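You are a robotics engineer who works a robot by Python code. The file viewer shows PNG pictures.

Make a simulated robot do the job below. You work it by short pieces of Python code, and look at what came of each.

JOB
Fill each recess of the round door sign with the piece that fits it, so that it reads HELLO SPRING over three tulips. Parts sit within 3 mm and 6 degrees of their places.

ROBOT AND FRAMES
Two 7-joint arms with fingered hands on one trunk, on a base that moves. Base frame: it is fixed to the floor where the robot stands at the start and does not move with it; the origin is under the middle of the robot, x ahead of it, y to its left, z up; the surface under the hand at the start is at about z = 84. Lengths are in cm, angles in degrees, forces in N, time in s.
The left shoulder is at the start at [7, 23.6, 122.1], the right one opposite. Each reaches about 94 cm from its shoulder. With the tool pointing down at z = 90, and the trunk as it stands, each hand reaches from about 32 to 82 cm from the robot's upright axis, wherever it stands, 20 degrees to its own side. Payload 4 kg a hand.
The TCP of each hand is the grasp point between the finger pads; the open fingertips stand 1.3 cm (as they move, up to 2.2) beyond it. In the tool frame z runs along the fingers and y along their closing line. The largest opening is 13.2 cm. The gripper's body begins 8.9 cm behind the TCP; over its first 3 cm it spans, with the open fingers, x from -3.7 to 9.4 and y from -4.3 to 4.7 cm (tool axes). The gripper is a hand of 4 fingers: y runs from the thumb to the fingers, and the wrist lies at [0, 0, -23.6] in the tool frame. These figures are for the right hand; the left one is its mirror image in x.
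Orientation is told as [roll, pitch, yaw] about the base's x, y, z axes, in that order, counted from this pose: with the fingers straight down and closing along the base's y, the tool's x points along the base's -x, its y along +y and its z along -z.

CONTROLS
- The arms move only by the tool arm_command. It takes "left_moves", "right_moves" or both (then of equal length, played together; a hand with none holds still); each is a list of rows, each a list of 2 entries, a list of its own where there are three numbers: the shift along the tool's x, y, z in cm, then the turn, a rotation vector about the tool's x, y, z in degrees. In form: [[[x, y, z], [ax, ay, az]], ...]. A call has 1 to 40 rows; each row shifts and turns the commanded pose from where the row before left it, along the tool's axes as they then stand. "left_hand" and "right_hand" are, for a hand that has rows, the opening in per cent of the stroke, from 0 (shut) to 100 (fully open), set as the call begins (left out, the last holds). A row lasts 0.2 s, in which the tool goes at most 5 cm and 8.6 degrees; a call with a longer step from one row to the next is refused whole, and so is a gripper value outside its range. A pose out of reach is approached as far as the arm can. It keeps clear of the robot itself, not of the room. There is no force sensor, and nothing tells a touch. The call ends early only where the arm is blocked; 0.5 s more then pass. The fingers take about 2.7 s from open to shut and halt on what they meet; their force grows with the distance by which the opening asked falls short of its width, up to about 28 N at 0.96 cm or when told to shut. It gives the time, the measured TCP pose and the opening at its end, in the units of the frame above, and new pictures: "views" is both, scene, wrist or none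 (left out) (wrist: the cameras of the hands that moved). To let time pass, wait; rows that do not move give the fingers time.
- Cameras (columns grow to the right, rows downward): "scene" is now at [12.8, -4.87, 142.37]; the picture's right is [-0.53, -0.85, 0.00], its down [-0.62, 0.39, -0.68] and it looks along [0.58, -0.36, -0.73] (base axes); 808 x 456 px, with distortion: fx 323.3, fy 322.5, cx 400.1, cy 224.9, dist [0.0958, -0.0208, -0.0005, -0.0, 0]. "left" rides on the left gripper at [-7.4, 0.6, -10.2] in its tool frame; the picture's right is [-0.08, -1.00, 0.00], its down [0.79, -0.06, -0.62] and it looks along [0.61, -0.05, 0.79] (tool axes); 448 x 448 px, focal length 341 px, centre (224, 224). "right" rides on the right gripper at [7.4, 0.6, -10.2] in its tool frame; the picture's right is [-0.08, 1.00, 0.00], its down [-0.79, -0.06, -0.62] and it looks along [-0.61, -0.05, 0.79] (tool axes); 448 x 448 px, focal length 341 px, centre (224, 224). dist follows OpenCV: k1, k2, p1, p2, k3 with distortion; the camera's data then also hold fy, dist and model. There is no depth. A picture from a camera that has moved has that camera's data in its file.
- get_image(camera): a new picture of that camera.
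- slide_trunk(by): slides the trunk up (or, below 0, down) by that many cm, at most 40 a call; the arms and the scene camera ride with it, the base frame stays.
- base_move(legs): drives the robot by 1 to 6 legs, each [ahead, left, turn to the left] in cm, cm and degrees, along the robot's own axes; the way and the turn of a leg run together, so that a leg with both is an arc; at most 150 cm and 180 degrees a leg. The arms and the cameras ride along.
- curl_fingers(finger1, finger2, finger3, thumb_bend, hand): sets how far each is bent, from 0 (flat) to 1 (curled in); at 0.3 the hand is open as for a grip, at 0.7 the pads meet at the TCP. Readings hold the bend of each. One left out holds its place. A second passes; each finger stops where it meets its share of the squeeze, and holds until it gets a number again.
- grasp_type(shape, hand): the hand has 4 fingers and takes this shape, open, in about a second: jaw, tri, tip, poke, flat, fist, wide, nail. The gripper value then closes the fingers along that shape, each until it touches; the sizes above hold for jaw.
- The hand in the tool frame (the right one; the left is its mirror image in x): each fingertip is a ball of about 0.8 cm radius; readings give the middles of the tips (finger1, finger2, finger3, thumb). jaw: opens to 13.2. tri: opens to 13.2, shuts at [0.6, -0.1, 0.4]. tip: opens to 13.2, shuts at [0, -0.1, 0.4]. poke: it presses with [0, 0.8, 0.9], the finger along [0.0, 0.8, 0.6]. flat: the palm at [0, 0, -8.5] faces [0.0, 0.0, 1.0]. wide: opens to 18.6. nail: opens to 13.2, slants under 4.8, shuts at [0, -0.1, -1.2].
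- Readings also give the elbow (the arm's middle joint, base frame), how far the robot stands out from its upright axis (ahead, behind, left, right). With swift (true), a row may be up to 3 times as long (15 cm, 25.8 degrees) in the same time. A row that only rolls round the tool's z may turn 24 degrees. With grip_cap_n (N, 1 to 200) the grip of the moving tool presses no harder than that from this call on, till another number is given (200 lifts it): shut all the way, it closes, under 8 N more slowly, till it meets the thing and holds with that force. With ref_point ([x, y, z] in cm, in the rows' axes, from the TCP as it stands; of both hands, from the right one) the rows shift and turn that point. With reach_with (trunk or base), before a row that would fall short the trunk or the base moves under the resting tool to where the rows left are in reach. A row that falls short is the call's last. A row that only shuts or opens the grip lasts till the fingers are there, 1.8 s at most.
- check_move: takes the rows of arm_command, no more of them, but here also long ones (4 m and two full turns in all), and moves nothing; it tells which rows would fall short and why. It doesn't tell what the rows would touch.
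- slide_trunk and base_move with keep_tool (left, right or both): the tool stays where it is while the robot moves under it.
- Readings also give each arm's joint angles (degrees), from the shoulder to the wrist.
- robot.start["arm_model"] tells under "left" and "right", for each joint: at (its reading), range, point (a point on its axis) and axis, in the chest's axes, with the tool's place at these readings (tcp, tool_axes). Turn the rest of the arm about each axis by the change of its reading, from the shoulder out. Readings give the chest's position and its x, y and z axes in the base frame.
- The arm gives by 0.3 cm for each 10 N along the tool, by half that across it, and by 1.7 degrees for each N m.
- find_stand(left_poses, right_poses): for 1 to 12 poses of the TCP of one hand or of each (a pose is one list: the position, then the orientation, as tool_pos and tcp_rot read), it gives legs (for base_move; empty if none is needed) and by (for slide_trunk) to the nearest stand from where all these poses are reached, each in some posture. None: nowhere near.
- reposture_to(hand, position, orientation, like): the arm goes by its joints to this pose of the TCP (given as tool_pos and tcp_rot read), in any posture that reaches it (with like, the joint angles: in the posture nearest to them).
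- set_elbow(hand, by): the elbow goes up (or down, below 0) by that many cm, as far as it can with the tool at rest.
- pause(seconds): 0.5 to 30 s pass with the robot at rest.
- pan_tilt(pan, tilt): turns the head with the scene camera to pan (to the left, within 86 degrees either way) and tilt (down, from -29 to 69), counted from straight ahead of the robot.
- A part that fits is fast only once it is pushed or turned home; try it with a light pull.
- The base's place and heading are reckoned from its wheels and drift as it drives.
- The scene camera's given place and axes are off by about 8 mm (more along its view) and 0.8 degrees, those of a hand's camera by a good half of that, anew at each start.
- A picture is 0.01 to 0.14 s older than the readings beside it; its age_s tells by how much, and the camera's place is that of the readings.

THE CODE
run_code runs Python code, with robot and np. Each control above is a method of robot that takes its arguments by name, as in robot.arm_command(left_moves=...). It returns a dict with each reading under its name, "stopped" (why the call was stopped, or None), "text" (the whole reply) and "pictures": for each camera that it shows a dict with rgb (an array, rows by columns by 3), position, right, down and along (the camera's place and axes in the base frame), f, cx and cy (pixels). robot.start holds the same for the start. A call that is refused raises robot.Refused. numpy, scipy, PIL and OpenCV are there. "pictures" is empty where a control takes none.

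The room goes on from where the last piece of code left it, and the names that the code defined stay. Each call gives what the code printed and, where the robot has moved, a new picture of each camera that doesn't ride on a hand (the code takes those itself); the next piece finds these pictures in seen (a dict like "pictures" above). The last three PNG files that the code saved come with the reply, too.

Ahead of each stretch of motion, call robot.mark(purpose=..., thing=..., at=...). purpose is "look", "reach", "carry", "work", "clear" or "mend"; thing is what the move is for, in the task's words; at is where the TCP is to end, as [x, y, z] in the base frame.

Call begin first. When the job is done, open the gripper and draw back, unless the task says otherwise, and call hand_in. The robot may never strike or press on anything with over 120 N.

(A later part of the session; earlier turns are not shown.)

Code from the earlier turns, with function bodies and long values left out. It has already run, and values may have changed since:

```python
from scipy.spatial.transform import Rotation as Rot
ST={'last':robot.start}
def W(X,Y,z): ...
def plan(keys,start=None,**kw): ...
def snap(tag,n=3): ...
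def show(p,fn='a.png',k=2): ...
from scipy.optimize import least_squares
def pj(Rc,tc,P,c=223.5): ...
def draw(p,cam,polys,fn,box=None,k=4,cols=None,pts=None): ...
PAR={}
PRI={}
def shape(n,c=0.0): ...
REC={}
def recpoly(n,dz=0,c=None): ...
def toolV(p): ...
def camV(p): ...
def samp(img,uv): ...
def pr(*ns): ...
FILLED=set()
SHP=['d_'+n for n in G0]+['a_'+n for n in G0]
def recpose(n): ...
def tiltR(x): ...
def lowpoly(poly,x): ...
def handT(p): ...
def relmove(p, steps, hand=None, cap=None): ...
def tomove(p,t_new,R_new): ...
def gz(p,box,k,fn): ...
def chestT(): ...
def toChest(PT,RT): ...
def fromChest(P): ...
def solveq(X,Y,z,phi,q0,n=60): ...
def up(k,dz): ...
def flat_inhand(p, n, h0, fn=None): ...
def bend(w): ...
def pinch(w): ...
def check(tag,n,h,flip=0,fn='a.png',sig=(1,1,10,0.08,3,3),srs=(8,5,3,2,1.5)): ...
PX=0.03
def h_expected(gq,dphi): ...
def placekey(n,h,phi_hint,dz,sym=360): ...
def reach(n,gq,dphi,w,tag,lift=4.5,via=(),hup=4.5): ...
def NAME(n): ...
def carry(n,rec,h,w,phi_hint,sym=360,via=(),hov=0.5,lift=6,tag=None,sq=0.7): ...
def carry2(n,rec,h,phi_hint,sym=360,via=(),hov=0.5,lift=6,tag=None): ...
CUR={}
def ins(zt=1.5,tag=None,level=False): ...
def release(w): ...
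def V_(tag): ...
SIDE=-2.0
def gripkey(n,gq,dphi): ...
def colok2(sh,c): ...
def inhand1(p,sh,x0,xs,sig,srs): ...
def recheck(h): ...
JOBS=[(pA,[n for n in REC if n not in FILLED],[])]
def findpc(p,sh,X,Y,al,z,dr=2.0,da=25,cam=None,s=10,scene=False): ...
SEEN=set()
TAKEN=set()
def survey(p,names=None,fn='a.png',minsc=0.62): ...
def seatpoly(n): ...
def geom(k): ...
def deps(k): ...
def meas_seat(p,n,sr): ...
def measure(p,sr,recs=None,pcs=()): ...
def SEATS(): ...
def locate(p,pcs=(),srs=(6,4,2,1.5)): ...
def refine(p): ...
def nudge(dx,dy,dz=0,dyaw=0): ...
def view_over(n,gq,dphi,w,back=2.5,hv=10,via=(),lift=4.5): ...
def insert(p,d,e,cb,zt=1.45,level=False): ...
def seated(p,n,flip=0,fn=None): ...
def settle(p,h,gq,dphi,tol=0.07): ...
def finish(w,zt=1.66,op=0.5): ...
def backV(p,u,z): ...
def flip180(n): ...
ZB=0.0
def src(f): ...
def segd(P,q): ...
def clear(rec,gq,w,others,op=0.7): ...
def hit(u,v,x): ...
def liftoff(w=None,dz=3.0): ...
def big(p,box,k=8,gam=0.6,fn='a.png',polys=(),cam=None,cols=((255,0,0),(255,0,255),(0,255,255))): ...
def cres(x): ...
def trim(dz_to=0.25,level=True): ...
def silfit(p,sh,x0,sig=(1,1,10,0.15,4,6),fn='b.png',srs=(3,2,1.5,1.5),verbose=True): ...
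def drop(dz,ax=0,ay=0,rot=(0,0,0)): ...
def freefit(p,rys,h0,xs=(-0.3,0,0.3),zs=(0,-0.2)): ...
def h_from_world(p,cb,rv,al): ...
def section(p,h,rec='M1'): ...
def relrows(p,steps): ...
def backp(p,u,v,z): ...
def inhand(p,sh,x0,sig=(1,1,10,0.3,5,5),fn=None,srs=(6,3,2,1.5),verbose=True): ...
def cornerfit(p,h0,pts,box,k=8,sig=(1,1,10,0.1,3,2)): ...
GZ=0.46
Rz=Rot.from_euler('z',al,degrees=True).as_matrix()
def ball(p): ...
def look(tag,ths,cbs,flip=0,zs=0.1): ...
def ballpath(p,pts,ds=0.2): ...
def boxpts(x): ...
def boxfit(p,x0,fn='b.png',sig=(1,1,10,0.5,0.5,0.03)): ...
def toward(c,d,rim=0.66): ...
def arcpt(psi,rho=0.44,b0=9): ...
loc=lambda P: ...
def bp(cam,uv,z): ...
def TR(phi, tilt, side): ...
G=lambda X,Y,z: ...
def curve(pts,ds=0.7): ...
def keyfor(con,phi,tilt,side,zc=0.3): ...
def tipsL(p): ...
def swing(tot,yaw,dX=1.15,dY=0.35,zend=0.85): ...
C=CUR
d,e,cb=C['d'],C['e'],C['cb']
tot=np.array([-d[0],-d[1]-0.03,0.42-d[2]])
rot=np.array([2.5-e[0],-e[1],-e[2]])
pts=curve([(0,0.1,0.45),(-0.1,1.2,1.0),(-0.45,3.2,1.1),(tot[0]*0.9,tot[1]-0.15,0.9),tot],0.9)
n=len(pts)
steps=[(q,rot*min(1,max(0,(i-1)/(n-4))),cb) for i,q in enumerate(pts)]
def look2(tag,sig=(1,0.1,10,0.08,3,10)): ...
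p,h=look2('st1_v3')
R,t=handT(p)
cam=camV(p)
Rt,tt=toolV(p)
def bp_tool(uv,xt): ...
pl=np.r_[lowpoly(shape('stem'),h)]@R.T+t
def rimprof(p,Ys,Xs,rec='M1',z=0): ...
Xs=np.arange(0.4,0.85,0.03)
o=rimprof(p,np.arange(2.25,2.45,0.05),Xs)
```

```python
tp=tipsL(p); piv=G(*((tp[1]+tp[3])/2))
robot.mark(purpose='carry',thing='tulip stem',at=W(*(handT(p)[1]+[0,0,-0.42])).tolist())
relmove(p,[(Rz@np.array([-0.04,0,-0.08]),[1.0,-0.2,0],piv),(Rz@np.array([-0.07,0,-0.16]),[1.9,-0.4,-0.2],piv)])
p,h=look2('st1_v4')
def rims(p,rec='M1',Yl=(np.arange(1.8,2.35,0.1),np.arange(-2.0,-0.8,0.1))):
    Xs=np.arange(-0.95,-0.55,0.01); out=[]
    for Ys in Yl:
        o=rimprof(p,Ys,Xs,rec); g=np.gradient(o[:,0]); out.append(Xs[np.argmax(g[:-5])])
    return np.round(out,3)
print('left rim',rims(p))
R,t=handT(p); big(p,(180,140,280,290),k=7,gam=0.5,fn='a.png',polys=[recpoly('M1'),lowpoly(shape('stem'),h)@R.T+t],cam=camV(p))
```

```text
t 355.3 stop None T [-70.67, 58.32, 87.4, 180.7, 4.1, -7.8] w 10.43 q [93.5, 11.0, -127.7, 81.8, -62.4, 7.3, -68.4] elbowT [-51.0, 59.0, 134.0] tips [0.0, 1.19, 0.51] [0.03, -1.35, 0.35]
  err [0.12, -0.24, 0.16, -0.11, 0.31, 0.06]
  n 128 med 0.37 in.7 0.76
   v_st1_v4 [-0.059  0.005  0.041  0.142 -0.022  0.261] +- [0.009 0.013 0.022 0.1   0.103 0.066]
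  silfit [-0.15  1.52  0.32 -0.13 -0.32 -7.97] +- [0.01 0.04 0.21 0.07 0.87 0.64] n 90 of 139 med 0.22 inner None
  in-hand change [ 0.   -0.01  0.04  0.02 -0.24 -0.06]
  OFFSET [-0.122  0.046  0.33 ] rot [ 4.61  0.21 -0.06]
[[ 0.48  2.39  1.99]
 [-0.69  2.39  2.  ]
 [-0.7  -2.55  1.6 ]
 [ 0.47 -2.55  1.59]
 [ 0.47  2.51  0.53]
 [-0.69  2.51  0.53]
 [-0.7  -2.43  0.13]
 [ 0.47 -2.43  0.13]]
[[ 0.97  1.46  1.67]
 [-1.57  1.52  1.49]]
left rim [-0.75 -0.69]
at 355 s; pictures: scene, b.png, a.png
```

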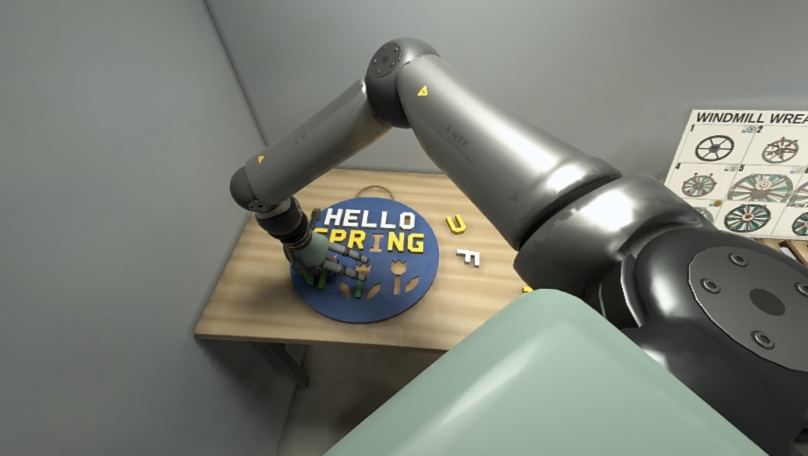

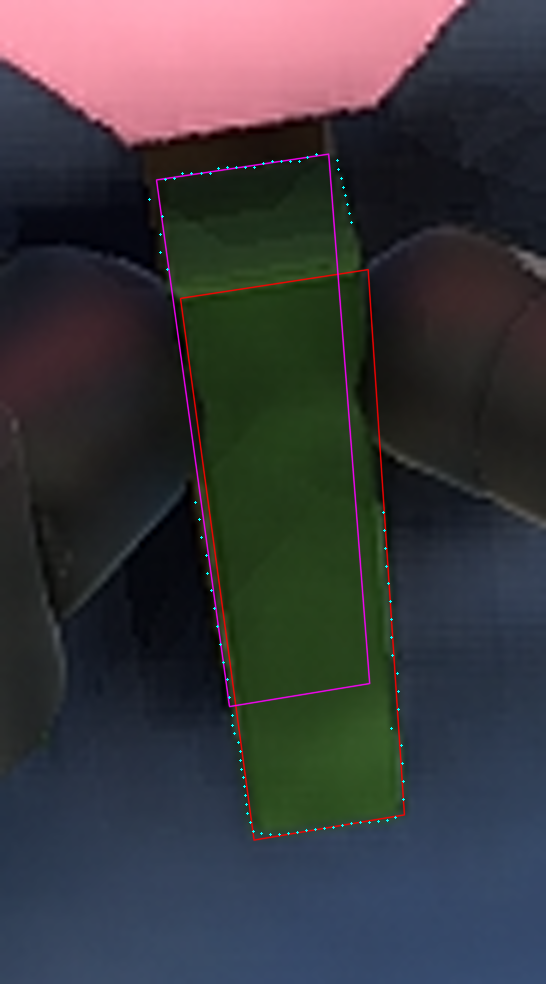

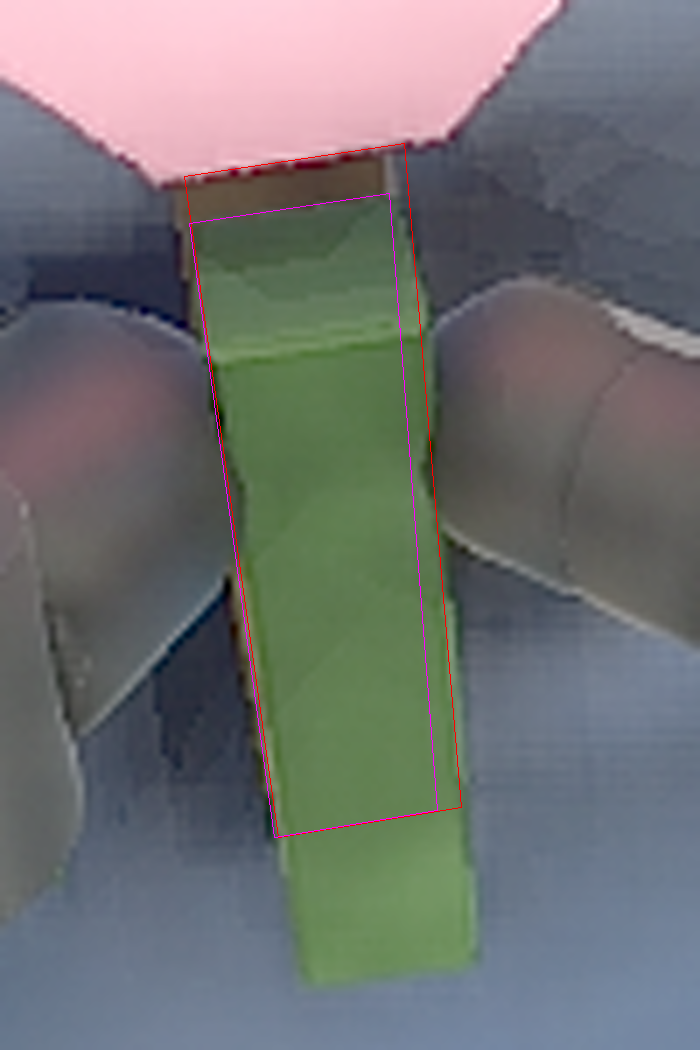

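```python
relmove(p,[(Rz@np.array([0.01,0,-0.16]),[0,0,0],None),(Rz@np.array([0.02,-0.01,-0.31]),[0,0,0],None)])
p,h=look2('st1_v5'); print('left rim',rims(p))
R,t=handT(p); big(p,(180,140,280,290),k=7,gam=0.5,fn='a.png',polys=[recpoly('M1'),lowpoly(shape('stem'),h)@R.T+t],cam=camV(p))
```

```text
t 356.1 stop None T [-70.76, 58.28, 87.13, 180.8, 4.1, -7.8] w 10.4 q [93.2, 10.9, -127.8, 81.5, -62.3, 7.3, -68.5] elbowT [-51.0, 59.0, 134.0] tips [0.0, 1.43, 0.58] [0.03, -1.35, 0.35]
  err [0.01, -0.26, 0.2, -0.01, 0.31, 0.06]
  n 120 med 0.33 in.7 0.78
   v_st1_v5 [-0.118  0.025  0.109  0.15  -0.065  0.199] +- [0.009 0.013 0.023 0.099 0.104 0.066]
  silfit [-0.25  1.48  0.31 -0.14 -1.44 -9.13] +- [0.01 0.04 0.19 0.07 0.82 0.63] n 92 of 138 med 0.18 inner None
  in-hand change [-0.1  -0.04 -0.01 -0.01 -1.12 -1.17]
  OFFSET [-0.111  0.067  0.172] rot [5.72 1.4  0.03]
[[ 0.52  2.38  1.87]
 [-0.65  2.38  1.89]
 [-0.65 -2.55  1.4 ]
 [ 0.51 -2.55  1.37]
 [ 0.48  2.53  0.41]
 [-0.68  2.52  0.43]
 [-0.69 -2.41 -0.07]
 [ 0.48 -2.4  -0.09]]
[[ 1.16  1.41  1.47]
 [-1.62  1.47  1.32]]
left rim [-0.75 -0.68]
at 356 s; pictures: scene, b.png, a.png
```

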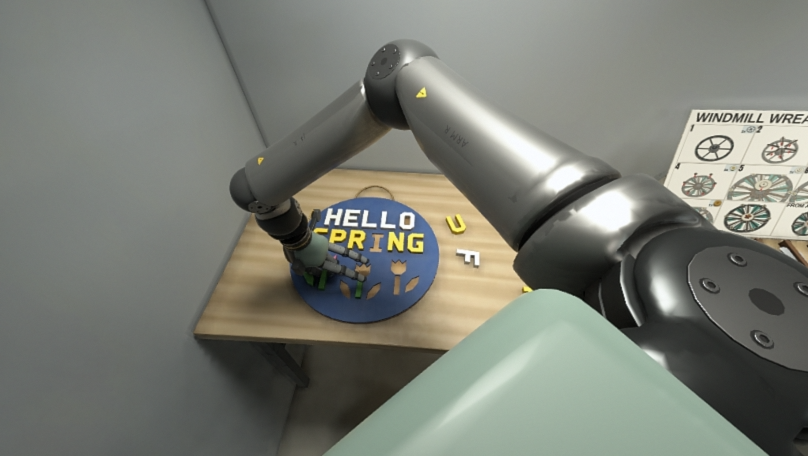

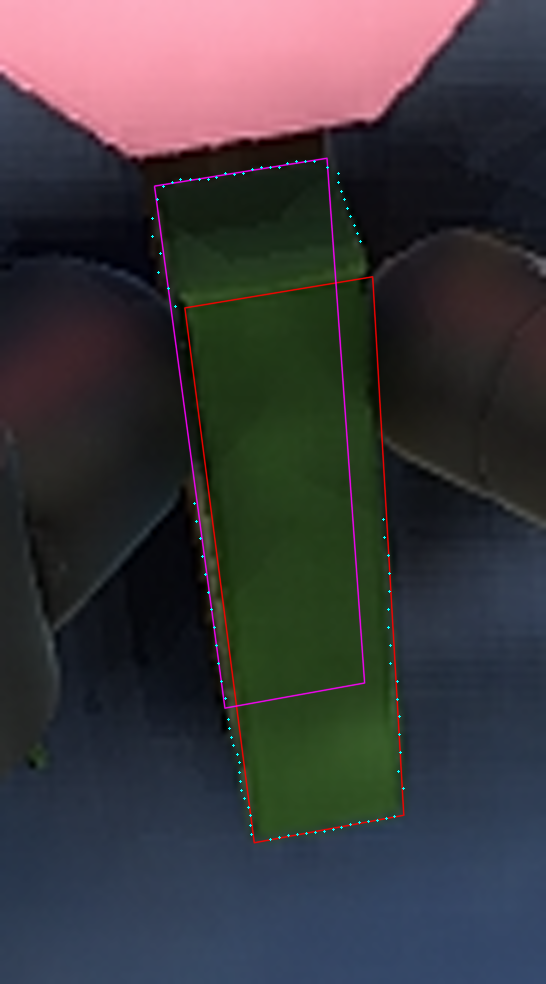

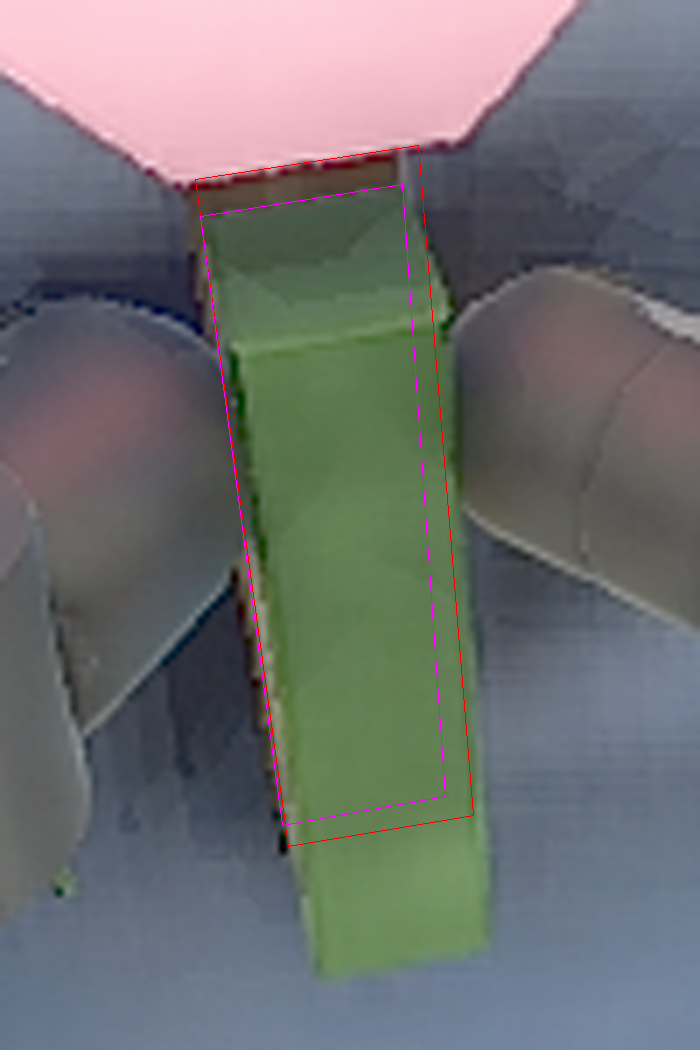

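```python
CUR['flip']=180
ok=release(1.65)
p=CUR['pf']; print(tipsL(p)[[1,3]].round(2))
```

```text
pinch t 357.3 [0.01, 0.65, 0.01, 0.65] gap 1.73 [0.   1.56 0.63] [ 0.   -1.93  0.45]
  n 126 med 0.35 in.7 0.67
   v_st1_f163 [-0.103 -0.038  0.041  0.115 -0.095  0.249] +- [0.009 0.013 0.022 0.101 0.104 0.066]
  hand moved [-0.114  0.102  0.14 ]
  seated M1 dX,dY,dal,dz,rx,ry [-0.02 -0.    0.52 -0.05 -0.72  0.92] +- [0.01 0.05 0.28 0.08 0.88 2.8 ] n 75 of 76 med 0.27
  SEATED
[[ 1.18  1.51  1.58]
 [-2.3   1.57  1.29]]
at 357 s; pictures: scene, b.png, a.png
```

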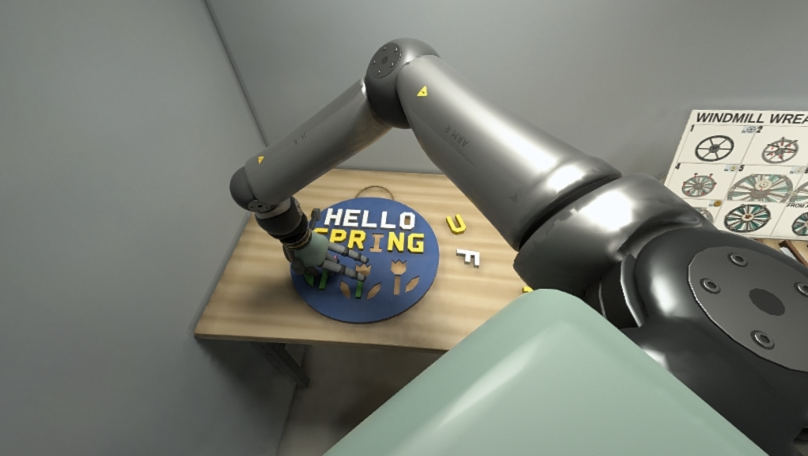

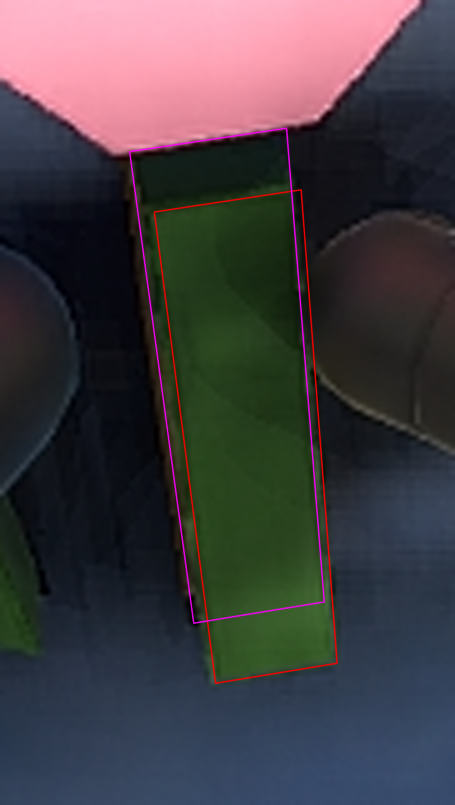

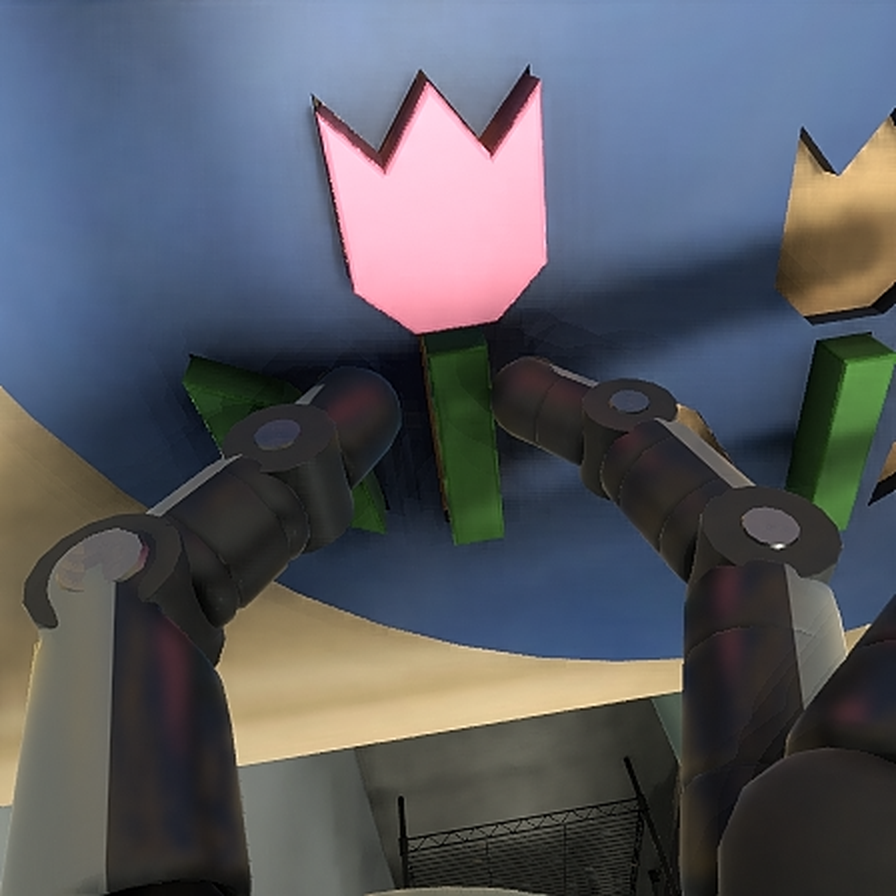

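```python
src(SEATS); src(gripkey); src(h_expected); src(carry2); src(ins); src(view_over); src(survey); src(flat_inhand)
print(len(JOBS),[(j[0]['tag'],) for j in JOBS][-12:]); print(JOBS[-1][1:]); print(SEEN,TAKEN,FILLED,GZ)
pr('q_T1'); pr('q_F1'); print(PRI['q_T1'])
```

```text
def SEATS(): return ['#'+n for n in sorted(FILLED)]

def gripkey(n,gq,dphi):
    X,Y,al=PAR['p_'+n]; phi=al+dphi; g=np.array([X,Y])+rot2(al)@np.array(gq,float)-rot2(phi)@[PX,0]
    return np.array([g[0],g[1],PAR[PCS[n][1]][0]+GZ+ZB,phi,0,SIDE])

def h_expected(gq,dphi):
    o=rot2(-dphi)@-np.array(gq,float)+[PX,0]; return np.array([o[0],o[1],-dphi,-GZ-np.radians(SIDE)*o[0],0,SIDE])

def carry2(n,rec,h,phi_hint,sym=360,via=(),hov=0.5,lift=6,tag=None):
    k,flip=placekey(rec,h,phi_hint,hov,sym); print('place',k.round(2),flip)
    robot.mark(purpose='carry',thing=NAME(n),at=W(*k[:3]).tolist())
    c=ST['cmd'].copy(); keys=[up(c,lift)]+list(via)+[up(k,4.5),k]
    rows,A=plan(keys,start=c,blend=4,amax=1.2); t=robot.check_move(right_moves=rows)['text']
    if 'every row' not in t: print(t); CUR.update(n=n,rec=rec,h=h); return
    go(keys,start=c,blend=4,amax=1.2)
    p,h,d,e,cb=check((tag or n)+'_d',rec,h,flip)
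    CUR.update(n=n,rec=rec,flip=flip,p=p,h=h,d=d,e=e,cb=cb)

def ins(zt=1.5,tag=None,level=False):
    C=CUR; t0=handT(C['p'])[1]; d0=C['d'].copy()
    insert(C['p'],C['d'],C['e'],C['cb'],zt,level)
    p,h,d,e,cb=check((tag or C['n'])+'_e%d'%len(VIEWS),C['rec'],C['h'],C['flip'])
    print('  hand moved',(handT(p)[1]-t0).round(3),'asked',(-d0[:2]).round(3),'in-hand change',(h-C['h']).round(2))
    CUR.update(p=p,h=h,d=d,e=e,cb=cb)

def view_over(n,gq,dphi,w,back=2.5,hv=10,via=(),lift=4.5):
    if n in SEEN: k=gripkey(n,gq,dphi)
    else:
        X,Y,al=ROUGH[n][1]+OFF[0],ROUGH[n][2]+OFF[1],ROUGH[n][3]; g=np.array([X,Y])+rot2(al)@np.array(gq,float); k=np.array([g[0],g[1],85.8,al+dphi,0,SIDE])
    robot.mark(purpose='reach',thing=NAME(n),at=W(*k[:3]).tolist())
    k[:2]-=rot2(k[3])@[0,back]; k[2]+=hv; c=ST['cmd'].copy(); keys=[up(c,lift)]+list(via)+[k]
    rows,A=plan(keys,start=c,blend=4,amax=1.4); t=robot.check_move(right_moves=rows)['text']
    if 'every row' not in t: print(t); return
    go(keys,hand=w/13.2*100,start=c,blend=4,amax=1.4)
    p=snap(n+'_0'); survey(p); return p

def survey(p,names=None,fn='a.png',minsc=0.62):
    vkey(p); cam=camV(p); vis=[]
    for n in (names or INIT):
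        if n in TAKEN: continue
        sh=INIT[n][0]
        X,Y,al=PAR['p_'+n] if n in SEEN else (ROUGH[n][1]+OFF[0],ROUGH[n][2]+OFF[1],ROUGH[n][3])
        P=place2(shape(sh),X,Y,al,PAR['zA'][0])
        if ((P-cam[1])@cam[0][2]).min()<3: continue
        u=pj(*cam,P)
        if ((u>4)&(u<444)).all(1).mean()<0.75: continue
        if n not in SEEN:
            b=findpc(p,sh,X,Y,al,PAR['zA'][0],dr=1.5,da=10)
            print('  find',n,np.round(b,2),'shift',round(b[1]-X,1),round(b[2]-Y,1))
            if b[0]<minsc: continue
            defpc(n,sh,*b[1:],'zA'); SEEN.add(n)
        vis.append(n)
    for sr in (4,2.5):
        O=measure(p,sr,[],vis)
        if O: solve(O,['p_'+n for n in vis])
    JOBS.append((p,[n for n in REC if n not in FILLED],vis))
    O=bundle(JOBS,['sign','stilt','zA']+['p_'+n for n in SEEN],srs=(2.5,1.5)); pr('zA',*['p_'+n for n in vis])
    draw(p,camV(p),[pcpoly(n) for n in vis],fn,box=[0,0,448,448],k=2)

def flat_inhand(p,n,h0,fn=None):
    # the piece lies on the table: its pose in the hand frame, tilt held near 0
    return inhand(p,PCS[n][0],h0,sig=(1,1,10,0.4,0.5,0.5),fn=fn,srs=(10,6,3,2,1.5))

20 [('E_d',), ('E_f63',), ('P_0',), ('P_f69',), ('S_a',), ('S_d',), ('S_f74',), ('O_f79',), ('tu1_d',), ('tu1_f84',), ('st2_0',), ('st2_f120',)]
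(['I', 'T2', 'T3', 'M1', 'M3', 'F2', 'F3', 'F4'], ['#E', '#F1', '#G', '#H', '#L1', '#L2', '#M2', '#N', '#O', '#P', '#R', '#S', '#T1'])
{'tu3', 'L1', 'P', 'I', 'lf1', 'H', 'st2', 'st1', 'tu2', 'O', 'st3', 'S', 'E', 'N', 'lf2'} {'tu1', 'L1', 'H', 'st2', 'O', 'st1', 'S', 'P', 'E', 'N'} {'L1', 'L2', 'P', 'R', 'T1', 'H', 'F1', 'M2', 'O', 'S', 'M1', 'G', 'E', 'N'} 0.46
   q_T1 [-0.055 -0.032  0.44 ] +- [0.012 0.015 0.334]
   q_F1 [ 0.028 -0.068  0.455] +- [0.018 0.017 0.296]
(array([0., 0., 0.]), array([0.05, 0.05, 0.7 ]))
at 357 s; pictures: none, as the robot has not moved
```

```python
old=PAR['sign'].copy()
JOBS[:]=[(j[0],j[1],[s for s in j[2] if s!='#T1']) for j in JOBS]
E_=[n for n in REC if n not in FILLED]
S_=[s for s in SEATS() if s!='#M1']
JOBS.append((V_('st1_w2'),E_,S_)); JOBS.append((V_('st1_w9'),E_+['M1'],S_))
O=refine(CUR['pf']); pr('sign','q_T1','q_F1','q_M1','q_M2','prot','v_st1_f163','v_st1_w9'); print((PAR['sign']-old).round(3))
pf=CUR['pf']; O=locate(pf)
draw(pf,camV(pf),[recpoly(n) for n in ('T2','T1','M1','F1','M2')],'a.png',box=[0,0,448,448],k=2)
for n in ('T1','F1','M1'): seated(pf,n)
```

```text
n 8879 med 0.12 in.7 0.94
   sign [-61.923  66.154   1.407  85.37 ] +- [0.019 0.019 0.036 0.019]
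   q_T1 [ 0.031 -0.012  0.398] +- [0.013 0.012 0.31 ]
   q_F1 [ 0.01  -0.063  0.503] +- [0.016 0.016 0.276]
   q_M1 [0.033 0.021 0.126] +- [0.016 0.026 0.334]
   q_M2 [ 0.024 -0.012 -0.288] +- [0.015 0.025 0.262]
   prot [0.984] +- [0.004]
   v_st1_f163 [-0.036 -0.039 -0.021  0.008  0.051  0.051] +- [0.023 0.024 0.028 0.104 0.101 0.076]
   v_st1_w9 [ 0.045 -0.032 -0.015 -0.042 -0.032  0.005] +- [0.022 0.02  0.023 0.113 0.101 0.065]
[ 0.003  0.008 -0.002 -0.   ]
  n 161 med 0.23 in.7 0.81
   v_st1_f163 [-0.032 -0.044 -0.034  0.012  0.014  0.064] +- [0.006 0.011 0.017 0.095 0.086 0.056]
  seated T1 dX,dY,dal,dz,rx,ry [ 0.03 -0.01  0.65 -0.01 -0.3   0.07] +- [0.01 0.01 0.29 0.03 0.81 1.19] n 89 of 91 med 0.17
  seated F1 dX,dY,dal,dz,rx,ry [-0.04  0.02  0.2   0.06 -0.47  1.03] +- [0.03 0.05 1.06 0.09 2.35 2.99] n 23 of 70 med 0.19
  seated M1 dX,dY,dal,dz,rx,ry [ 0.04  0.02  0.25 -0.02 -0.19  0.41] +- [0.01 0.05 0.29 0.08 0.88 2.81] n 75 of 76 med 0.3
at 357 s; pictures: a.png
```

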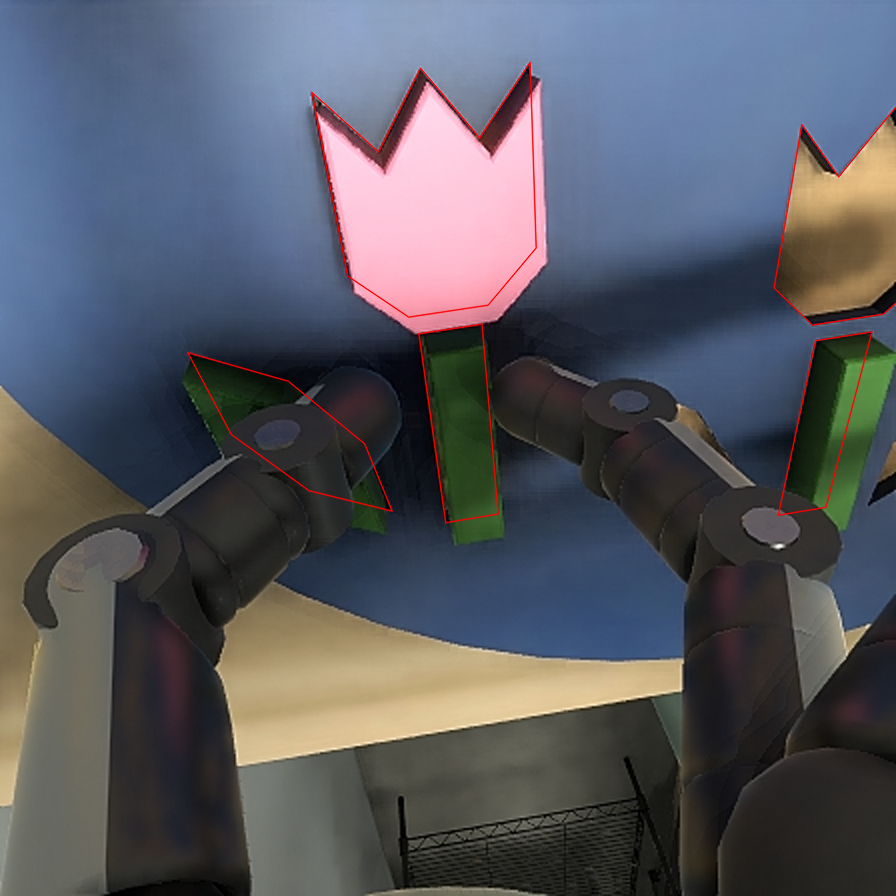

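```python
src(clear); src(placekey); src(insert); print(PX,ZB,SIDE)
for n in ('I','leaf','tulip'):
    try: print(n,shape(n).round(2).tolist())
    except Exception as ex: print(n,ex,list(SHP))
Pi,ai=recpose('I'); Ri=Rot.from_euler('z',ai,degrees=True).as_matrix()
for n in ('L1','L2','R','N','T2'): print(n,((recpoly(n)-Pi)@Ri)[:,:2].round(2).tolist())
pv=V_('st1_w8'); cam=camV(pv); Rt,tt=toolV(pv)
for uv,xt in [((88,224),1.1),((374,202),0.9)]: print(bp_tool(np.array(uv),xt).round(2))
print(pv['tips'])
```

```text
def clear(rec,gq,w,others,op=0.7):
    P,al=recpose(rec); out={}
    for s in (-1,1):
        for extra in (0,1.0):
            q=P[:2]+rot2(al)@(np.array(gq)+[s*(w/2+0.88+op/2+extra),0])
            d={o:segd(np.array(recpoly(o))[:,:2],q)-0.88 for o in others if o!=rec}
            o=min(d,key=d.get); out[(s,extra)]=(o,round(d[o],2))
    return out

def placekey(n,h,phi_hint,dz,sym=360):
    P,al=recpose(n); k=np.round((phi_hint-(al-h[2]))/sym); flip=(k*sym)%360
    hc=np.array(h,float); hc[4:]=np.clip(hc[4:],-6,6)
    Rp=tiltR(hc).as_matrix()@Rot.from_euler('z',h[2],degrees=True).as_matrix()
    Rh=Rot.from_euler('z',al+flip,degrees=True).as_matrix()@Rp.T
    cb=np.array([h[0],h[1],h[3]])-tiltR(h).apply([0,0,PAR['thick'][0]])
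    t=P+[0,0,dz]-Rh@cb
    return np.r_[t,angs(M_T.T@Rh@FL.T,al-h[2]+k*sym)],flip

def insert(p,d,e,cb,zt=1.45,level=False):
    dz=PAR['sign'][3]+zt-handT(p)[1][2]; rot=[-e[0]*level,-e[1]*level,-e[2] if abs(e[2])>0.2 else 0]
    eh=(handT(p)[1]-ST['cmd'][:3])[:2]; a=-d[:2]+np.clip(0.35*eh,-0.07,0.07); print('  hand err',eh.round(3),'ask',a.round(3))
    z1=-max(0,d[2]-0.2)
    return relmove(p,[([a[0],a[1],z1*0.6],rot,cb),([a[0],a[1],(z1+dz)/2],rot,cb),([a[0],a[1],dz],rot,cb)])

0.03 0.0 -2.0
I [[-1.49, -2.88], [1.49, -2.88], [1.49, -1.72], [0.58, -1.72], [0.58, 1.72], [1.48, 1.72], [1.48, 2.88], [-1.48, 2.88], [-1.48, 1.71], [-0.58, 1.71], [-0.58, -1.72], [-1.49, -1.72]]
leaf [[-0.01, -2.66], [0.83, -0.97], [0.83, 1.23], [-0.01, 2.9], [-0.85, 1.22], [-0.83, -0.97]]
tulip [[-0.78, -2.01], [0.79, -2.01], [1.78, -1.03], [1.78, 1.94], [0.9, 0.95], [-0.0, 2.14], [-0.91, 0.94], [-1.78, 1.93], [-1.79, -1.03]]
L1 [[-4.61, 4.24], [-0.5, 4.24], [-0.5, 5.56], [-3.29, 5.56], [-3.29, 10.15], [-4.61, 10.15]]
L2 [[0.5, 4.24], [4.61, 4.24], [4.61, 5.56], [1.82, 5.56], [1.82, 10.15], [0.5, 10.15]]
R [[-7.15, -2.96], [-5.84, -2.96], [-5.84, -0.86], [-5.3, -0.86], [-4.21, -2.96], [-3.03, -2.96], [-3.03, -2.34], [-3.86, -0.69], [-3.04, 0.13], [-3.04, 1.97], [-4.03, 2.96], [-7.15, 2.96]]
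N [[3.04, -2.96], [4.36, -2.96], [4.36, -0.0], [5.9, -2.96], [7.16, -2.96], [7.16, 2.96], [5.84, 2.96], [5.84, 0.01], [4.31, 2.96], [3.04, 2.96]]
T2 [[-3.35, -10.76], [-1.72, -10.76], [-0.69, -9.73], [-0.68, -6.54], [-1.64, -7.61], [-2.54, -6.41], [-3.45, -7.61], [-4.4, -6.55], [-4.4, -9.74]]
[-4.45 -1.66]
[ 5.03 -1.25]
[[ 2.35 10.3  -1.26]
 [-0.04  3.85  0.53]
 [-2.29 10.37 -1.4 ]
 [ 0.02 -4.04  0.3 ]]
at 357 s; pictures: none, as the robot has not moved
```

```python
GZ=0.30; SIDE=-6.0; PX=-0.05
CUR['n']='st1'
k=gripkey('I',(0,-0.1),180); c=ST['cmd'].copy()
rows,A=plan([up(c,4.5),up(k,4.5),k],start=c,blend=3.5,amax=1.4); t=robot.check_move(right_moves=rows)['text']; print(k.round(2),len(rows),t)
if 'every row' in t:
    liftoff(dz=2.5)
    p,h=reach('I',(0,-0.1),180,2.1,'I_b',lift=2.0)
    print(h.round(2),p['tips'])
```

```text
[-21.7   56.77  85.63 180.08   0.    -6.  ] 17 every row is in reach
right fingertips at the last pose, as now bent (base frame): [[43.8, -41.0, 88.1], [49.3, -34.2, 85.3], [41.1, -37.3, 88.0], [52.1, -32.1, 85.1]]
t 358.4 stop None T [-70.77, 58.26, 89.61, 180.8, 4.2, -7.8] w 11.32 q [95.8, 11.9, -126.4, 84.1, -64.2, 8.1, -67.7] elbowT [-51.0, 59.0, 136.0] tips [0.0, 1.56, 0.63] [0.02, -2.2, 0.51]
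  err [-0.0, -0.29, 0.18, -0.01, 0.41, 0.06] 3 rows
t 362.2 stop None T [-21.43, 56.56, 85.69, 180.0, 0.4, -5.9] w 2.2 q [86.5, 102.8, -126.6, 124.5, -60.1, -24.3, -122.3] elbowT [-2.0, 49.0, 133.0] tips [-0.04, 1.9, 0.51] [-0.04, -1.95, 0.21]
  err [0.27, -0.2, 0.06, -0.08, 0.4, 0.1] 16 rows
  inhand [   0.21   -0.19 -180.09   -0.28    0.52   -6.1 ] +- [0.01 0.02 0.16 0.03 0.26 0.4 ] n 120 26 med 0.31 low -0.11 scores [109, 57, 109, 57, 60, 108]
  vs expected [ 0.26 -0.09 -0.09  0.02  0.52 -0.1 ]
[   0.21   -0.19 -180.09   -0.28    0.52   -6.1 ] [[ 2.32 10.27 -1.18]
 [-0.04  1.9   0.51]
 [-2.34 10.3  -1.15]
 [-0.04 -1.95  0.21]]
at 362 s; pictures: scene, b.png, a.png
```

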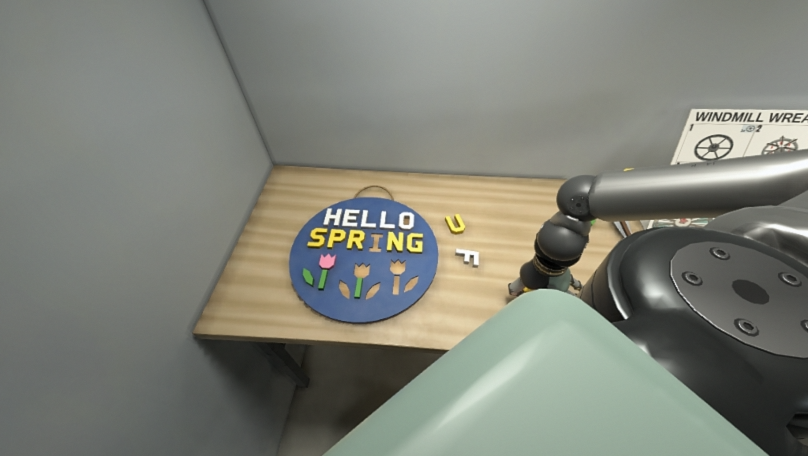

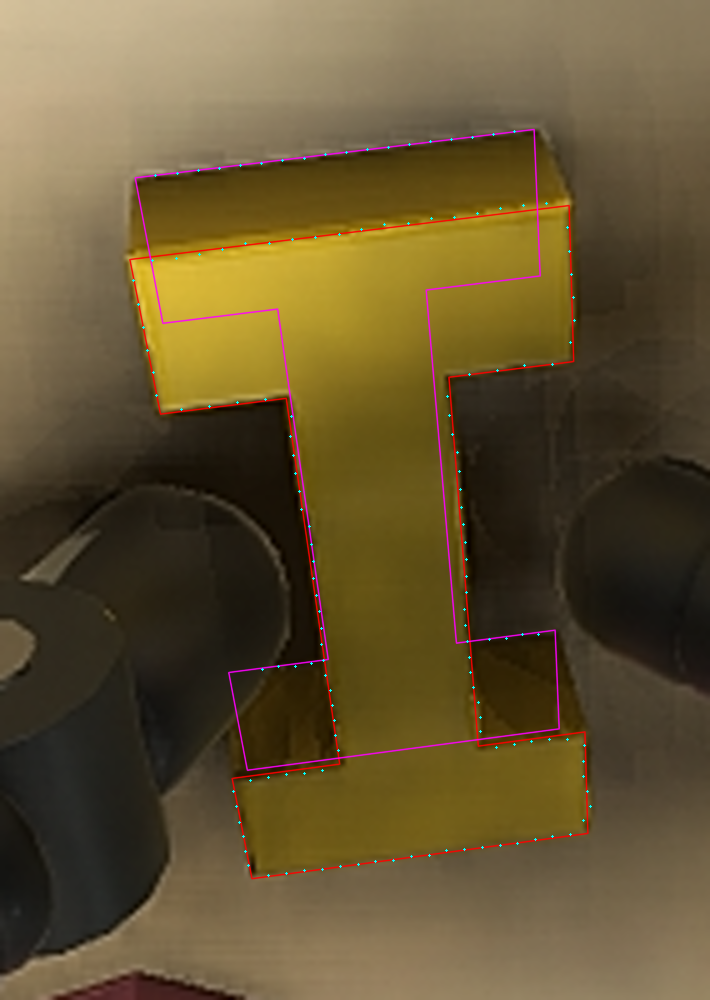

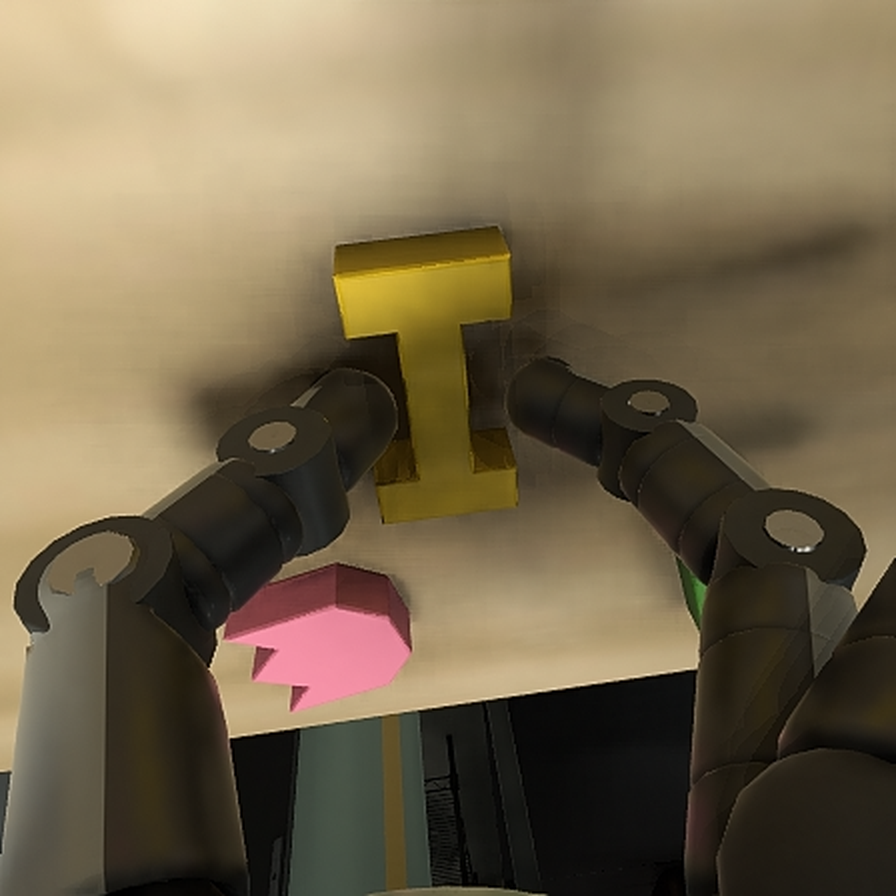

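```python
TAKEN.add('I')
carry('I','I',h,1.17,181,sym=180,hov=0.55,sq=0.62)
print(CUR['h'].round(2),CUR['p']['tips'])
```

```text
pinch t 364.1 [0.0, 0.67, 0.0, 0.69] gap 0.82 [-0.01  1.28  0.62] [-0.07 -1.3   0.37]
  inhand [  -0.11   -0.23 -179.58   -0.35    0.54   -6.09] +- [0.01 0.02 0.17 0.03 0.31 0.66] n 112 18 med 0.28 low -0.15 scores [95, 52, 51, 95, 55, 53]
place [-59.61  69.09  87.72 181.02   0.54  -6.  ] 0.0
t 368.1 stop None T [-59.61, 68.86, 87.78, 181.0, 0.8, -6.1] w 10.53 q [88.5, 35.8, -116.1, 83.5, -69.0, 0.6, -91.8] elbowT [-38.0, 64.0, 132.0] tips [-0.01, 1.28, 0.62] [-0.07, -1.3, 0.37]
  err [-0.01, -0.23, 0.06, -0.02, 0.26, -0.1] 15 rows
  n 482 med 0.15 in.7 0.91
   v_I_d [-0.021  0.012  0.009  0.044  0.029 -0.033] +- [0.005 0.004 0.007 0.033 0.045 0.023]
  inhand [  -0.11   -0.25 -179.44   -0.37    0.51   -4.77] +- [0.01 0.02 0.17 0.03 0.33 0.7 ] n 107 18 med 0.27 low -0.21 scores [90, 90, 90, 90, 90, 61]
  OFFSET [-0.042 -0.143  0.577] rot [ 0.43 -1.24  0.09] tcp over sign 2.4 idle [0.0, 0.0]
[  -0.11   -0.25 -179.44   -0.37    0.51   -4.77] [[ 2.24 10.43 -1.35]
 [-0.01  1.28  0.62]
 [-2.3  10.34 -1.35]
 [-0.07 -1.3   0.37]]
at 368 s; pictures: scene, b.png, a.png
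```

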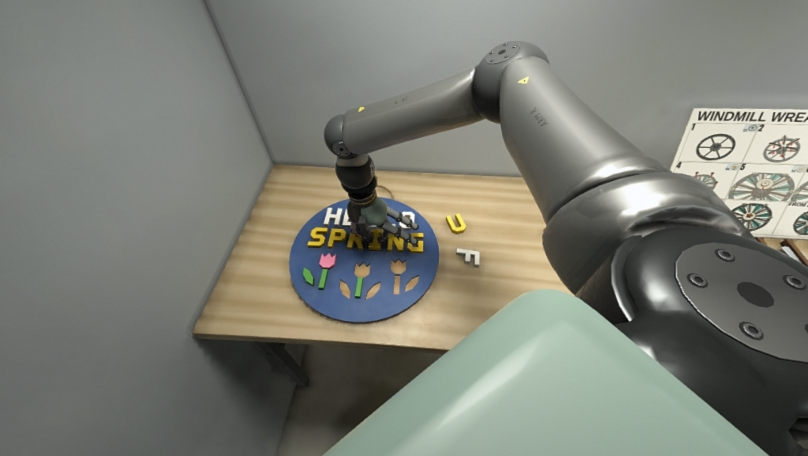

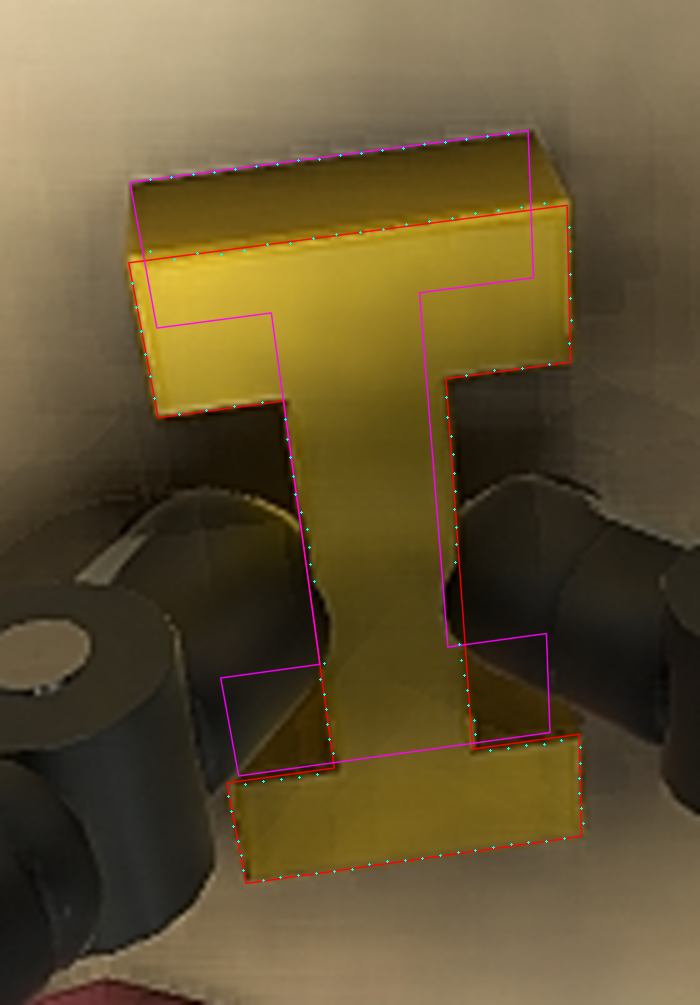

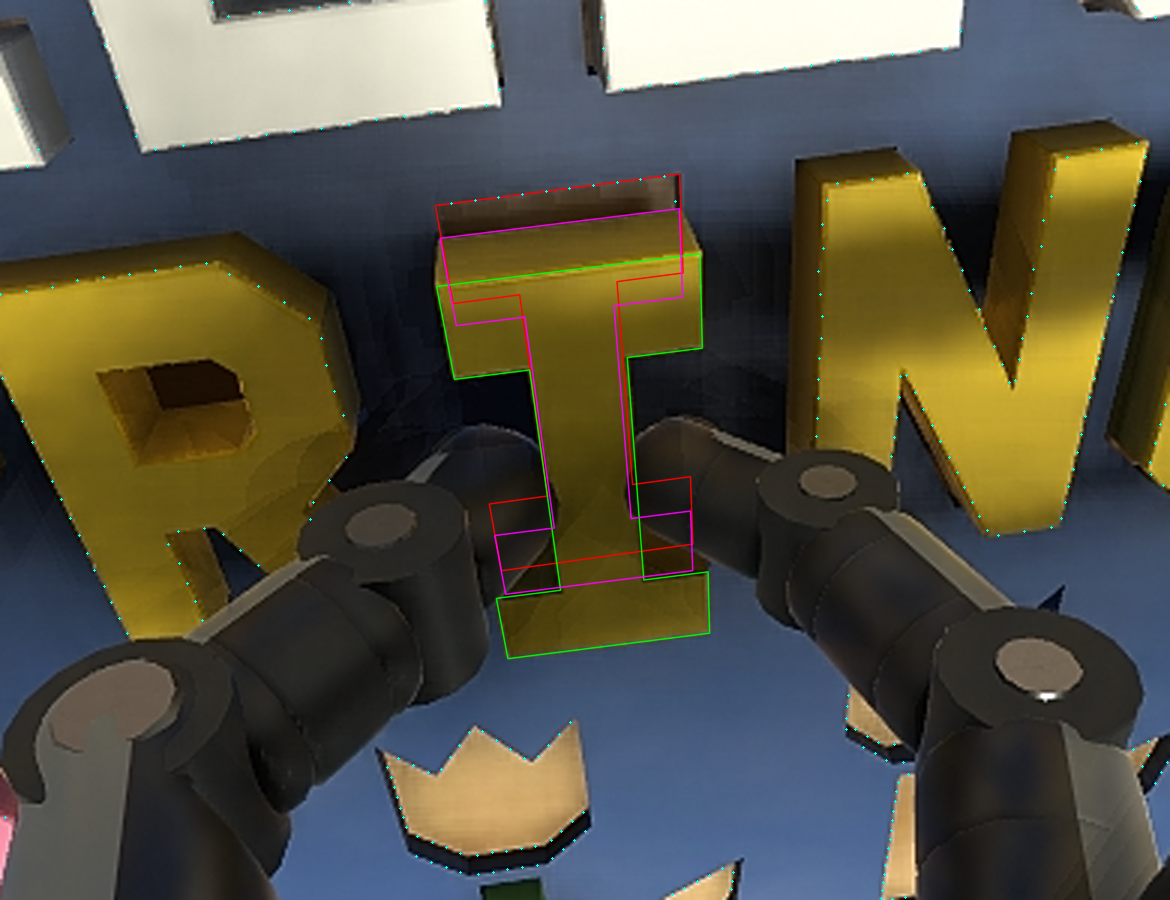

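```python
trim(0.2); print(CUR['h'].round(2))
```

```text
ask [0.015 0.082] [-0.  0. -0.]
t 368.5 stop None T [-59.55, 68.96, 87.43, 181.0, 0.8, -6.2] w 10.53 q [88.2, 35.8, -116.2, 83.2, -68.7, 0.5, -92.0] elbowT [-38.0, 64.0, 132.0] tips [-0.01, 1.28, 0.62] [-0.07, -1.3, 0.37]
  err [0.04, -0.21, 0.09, -0.02, 0.26, -0.2]
  n 471 med 0.17 in.7 0.9
   v_I_t167 [-0.004  0.022  0.055  0.084  0.087 -0.04 ] +- [0.005 0.004 0.007 0.033 0.046 0.023]
  inhand [  -0.1    -0.25 -179.58   -0.36    0.54   -5.02] +- [0.01 0.02 0.17 0.03 0.33 0.7 ] n 107 15 med 0.26 low -0.28 scores [88, 88, 88, 88, 88, 71]
  OFFSET [ 0.101 -0.046  0.313] rot [ 0.41 -1.02 -0.05] tcp over sign 2.13 idle [0.0, 0.0]
[  -0.1    -0.25 -179.58   -0.36    0.54   -5.02]
at 369 s; pictures: scene, a.png
```

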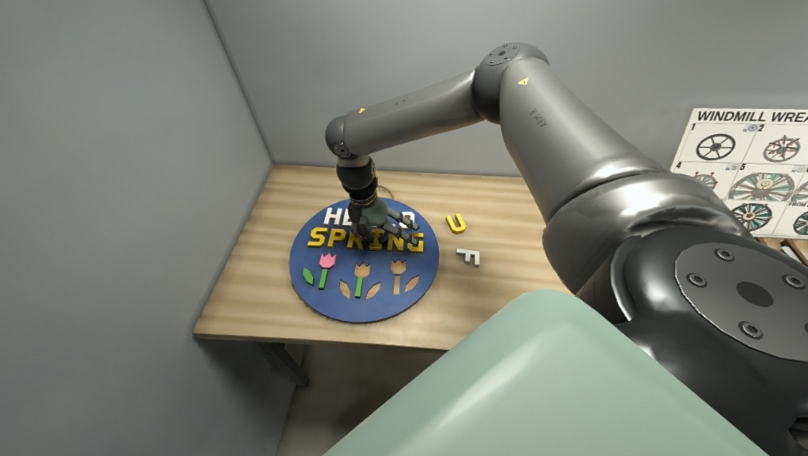

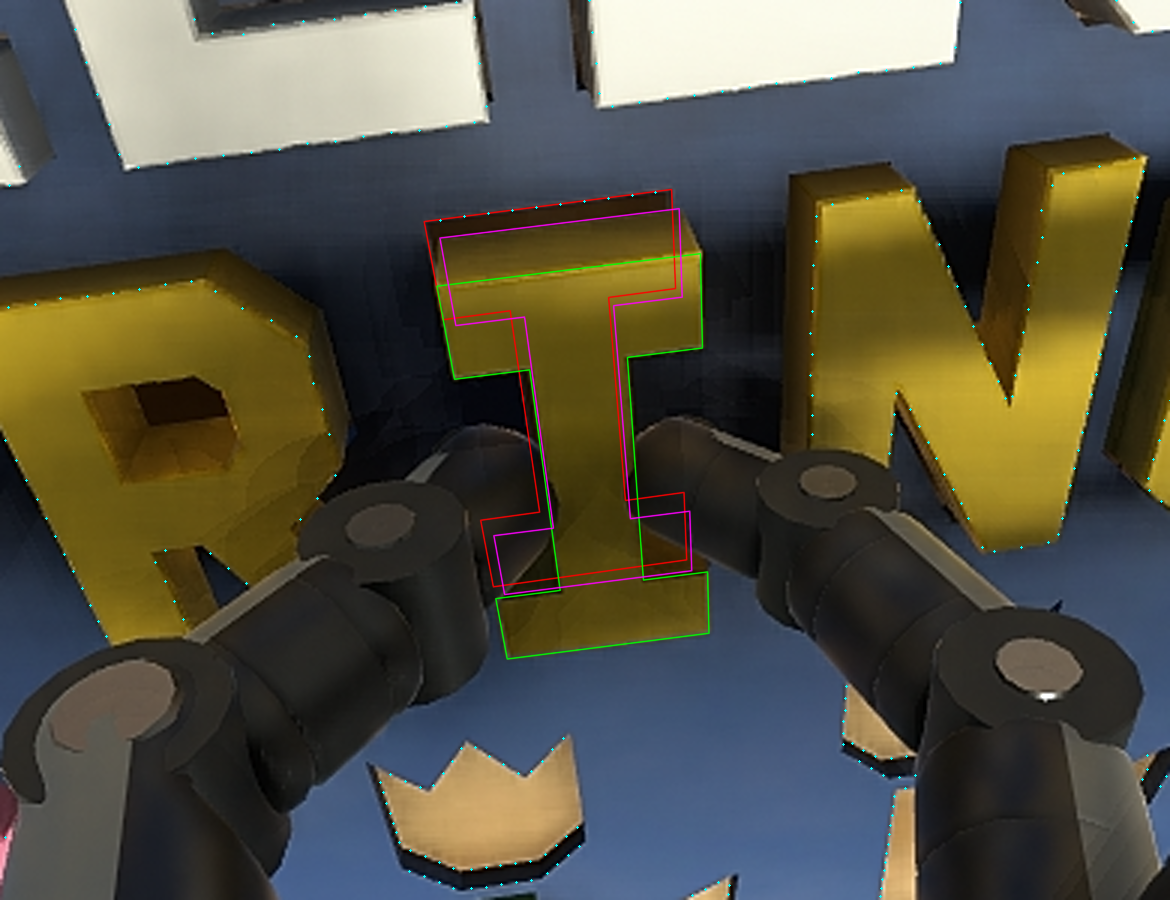

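```python
drop(-0.22,-0.10,0.035)
```

```text
t 369.2 stop None T [-59.61, 68.87, 87.28, 181.0, 0.8, -6.2] w 10.53 q [87.9, 35.5, -116.2, 82.7, -68.5, 0.5, -92.1] elbowT [-38.0, 64.0, 132.0] tips [-0.01, 1.28, 0.62] [-0.07, -1.3, 0.37]
  err [0.08, -0.33, 0.16, -0.02, 0.26, -0.2]
  n 466 med 0.16 in.7 0.88
   v_I_e168 [-0.062 -0.007  0.011  0.035  0.107 -0.03 ] +- [0.004 0.004 0.007 0.032 0.044 0.023]
  inhand [  -0.11   -0.47 -179.5    -0.26    3.     -5.23] +- [0.01 0.01 0.19 0.03 0.49 0.83] n 93 17 med 0.27 low 0.02 scores [75, 75, 75, 75, 75, 82]
  OFFSET [-0.071  0.091  0.172] rot [-2.07 -0.84 -0.07] tcp over sign 1.88 idle [0.0, 0.0]
  hand moved [-0.157 -0.016 -0.244] in-hand change [-0.   -0.22  0.09  0.1   2.46 -0.21]
at 369 s; pictures: scene, a.png
```

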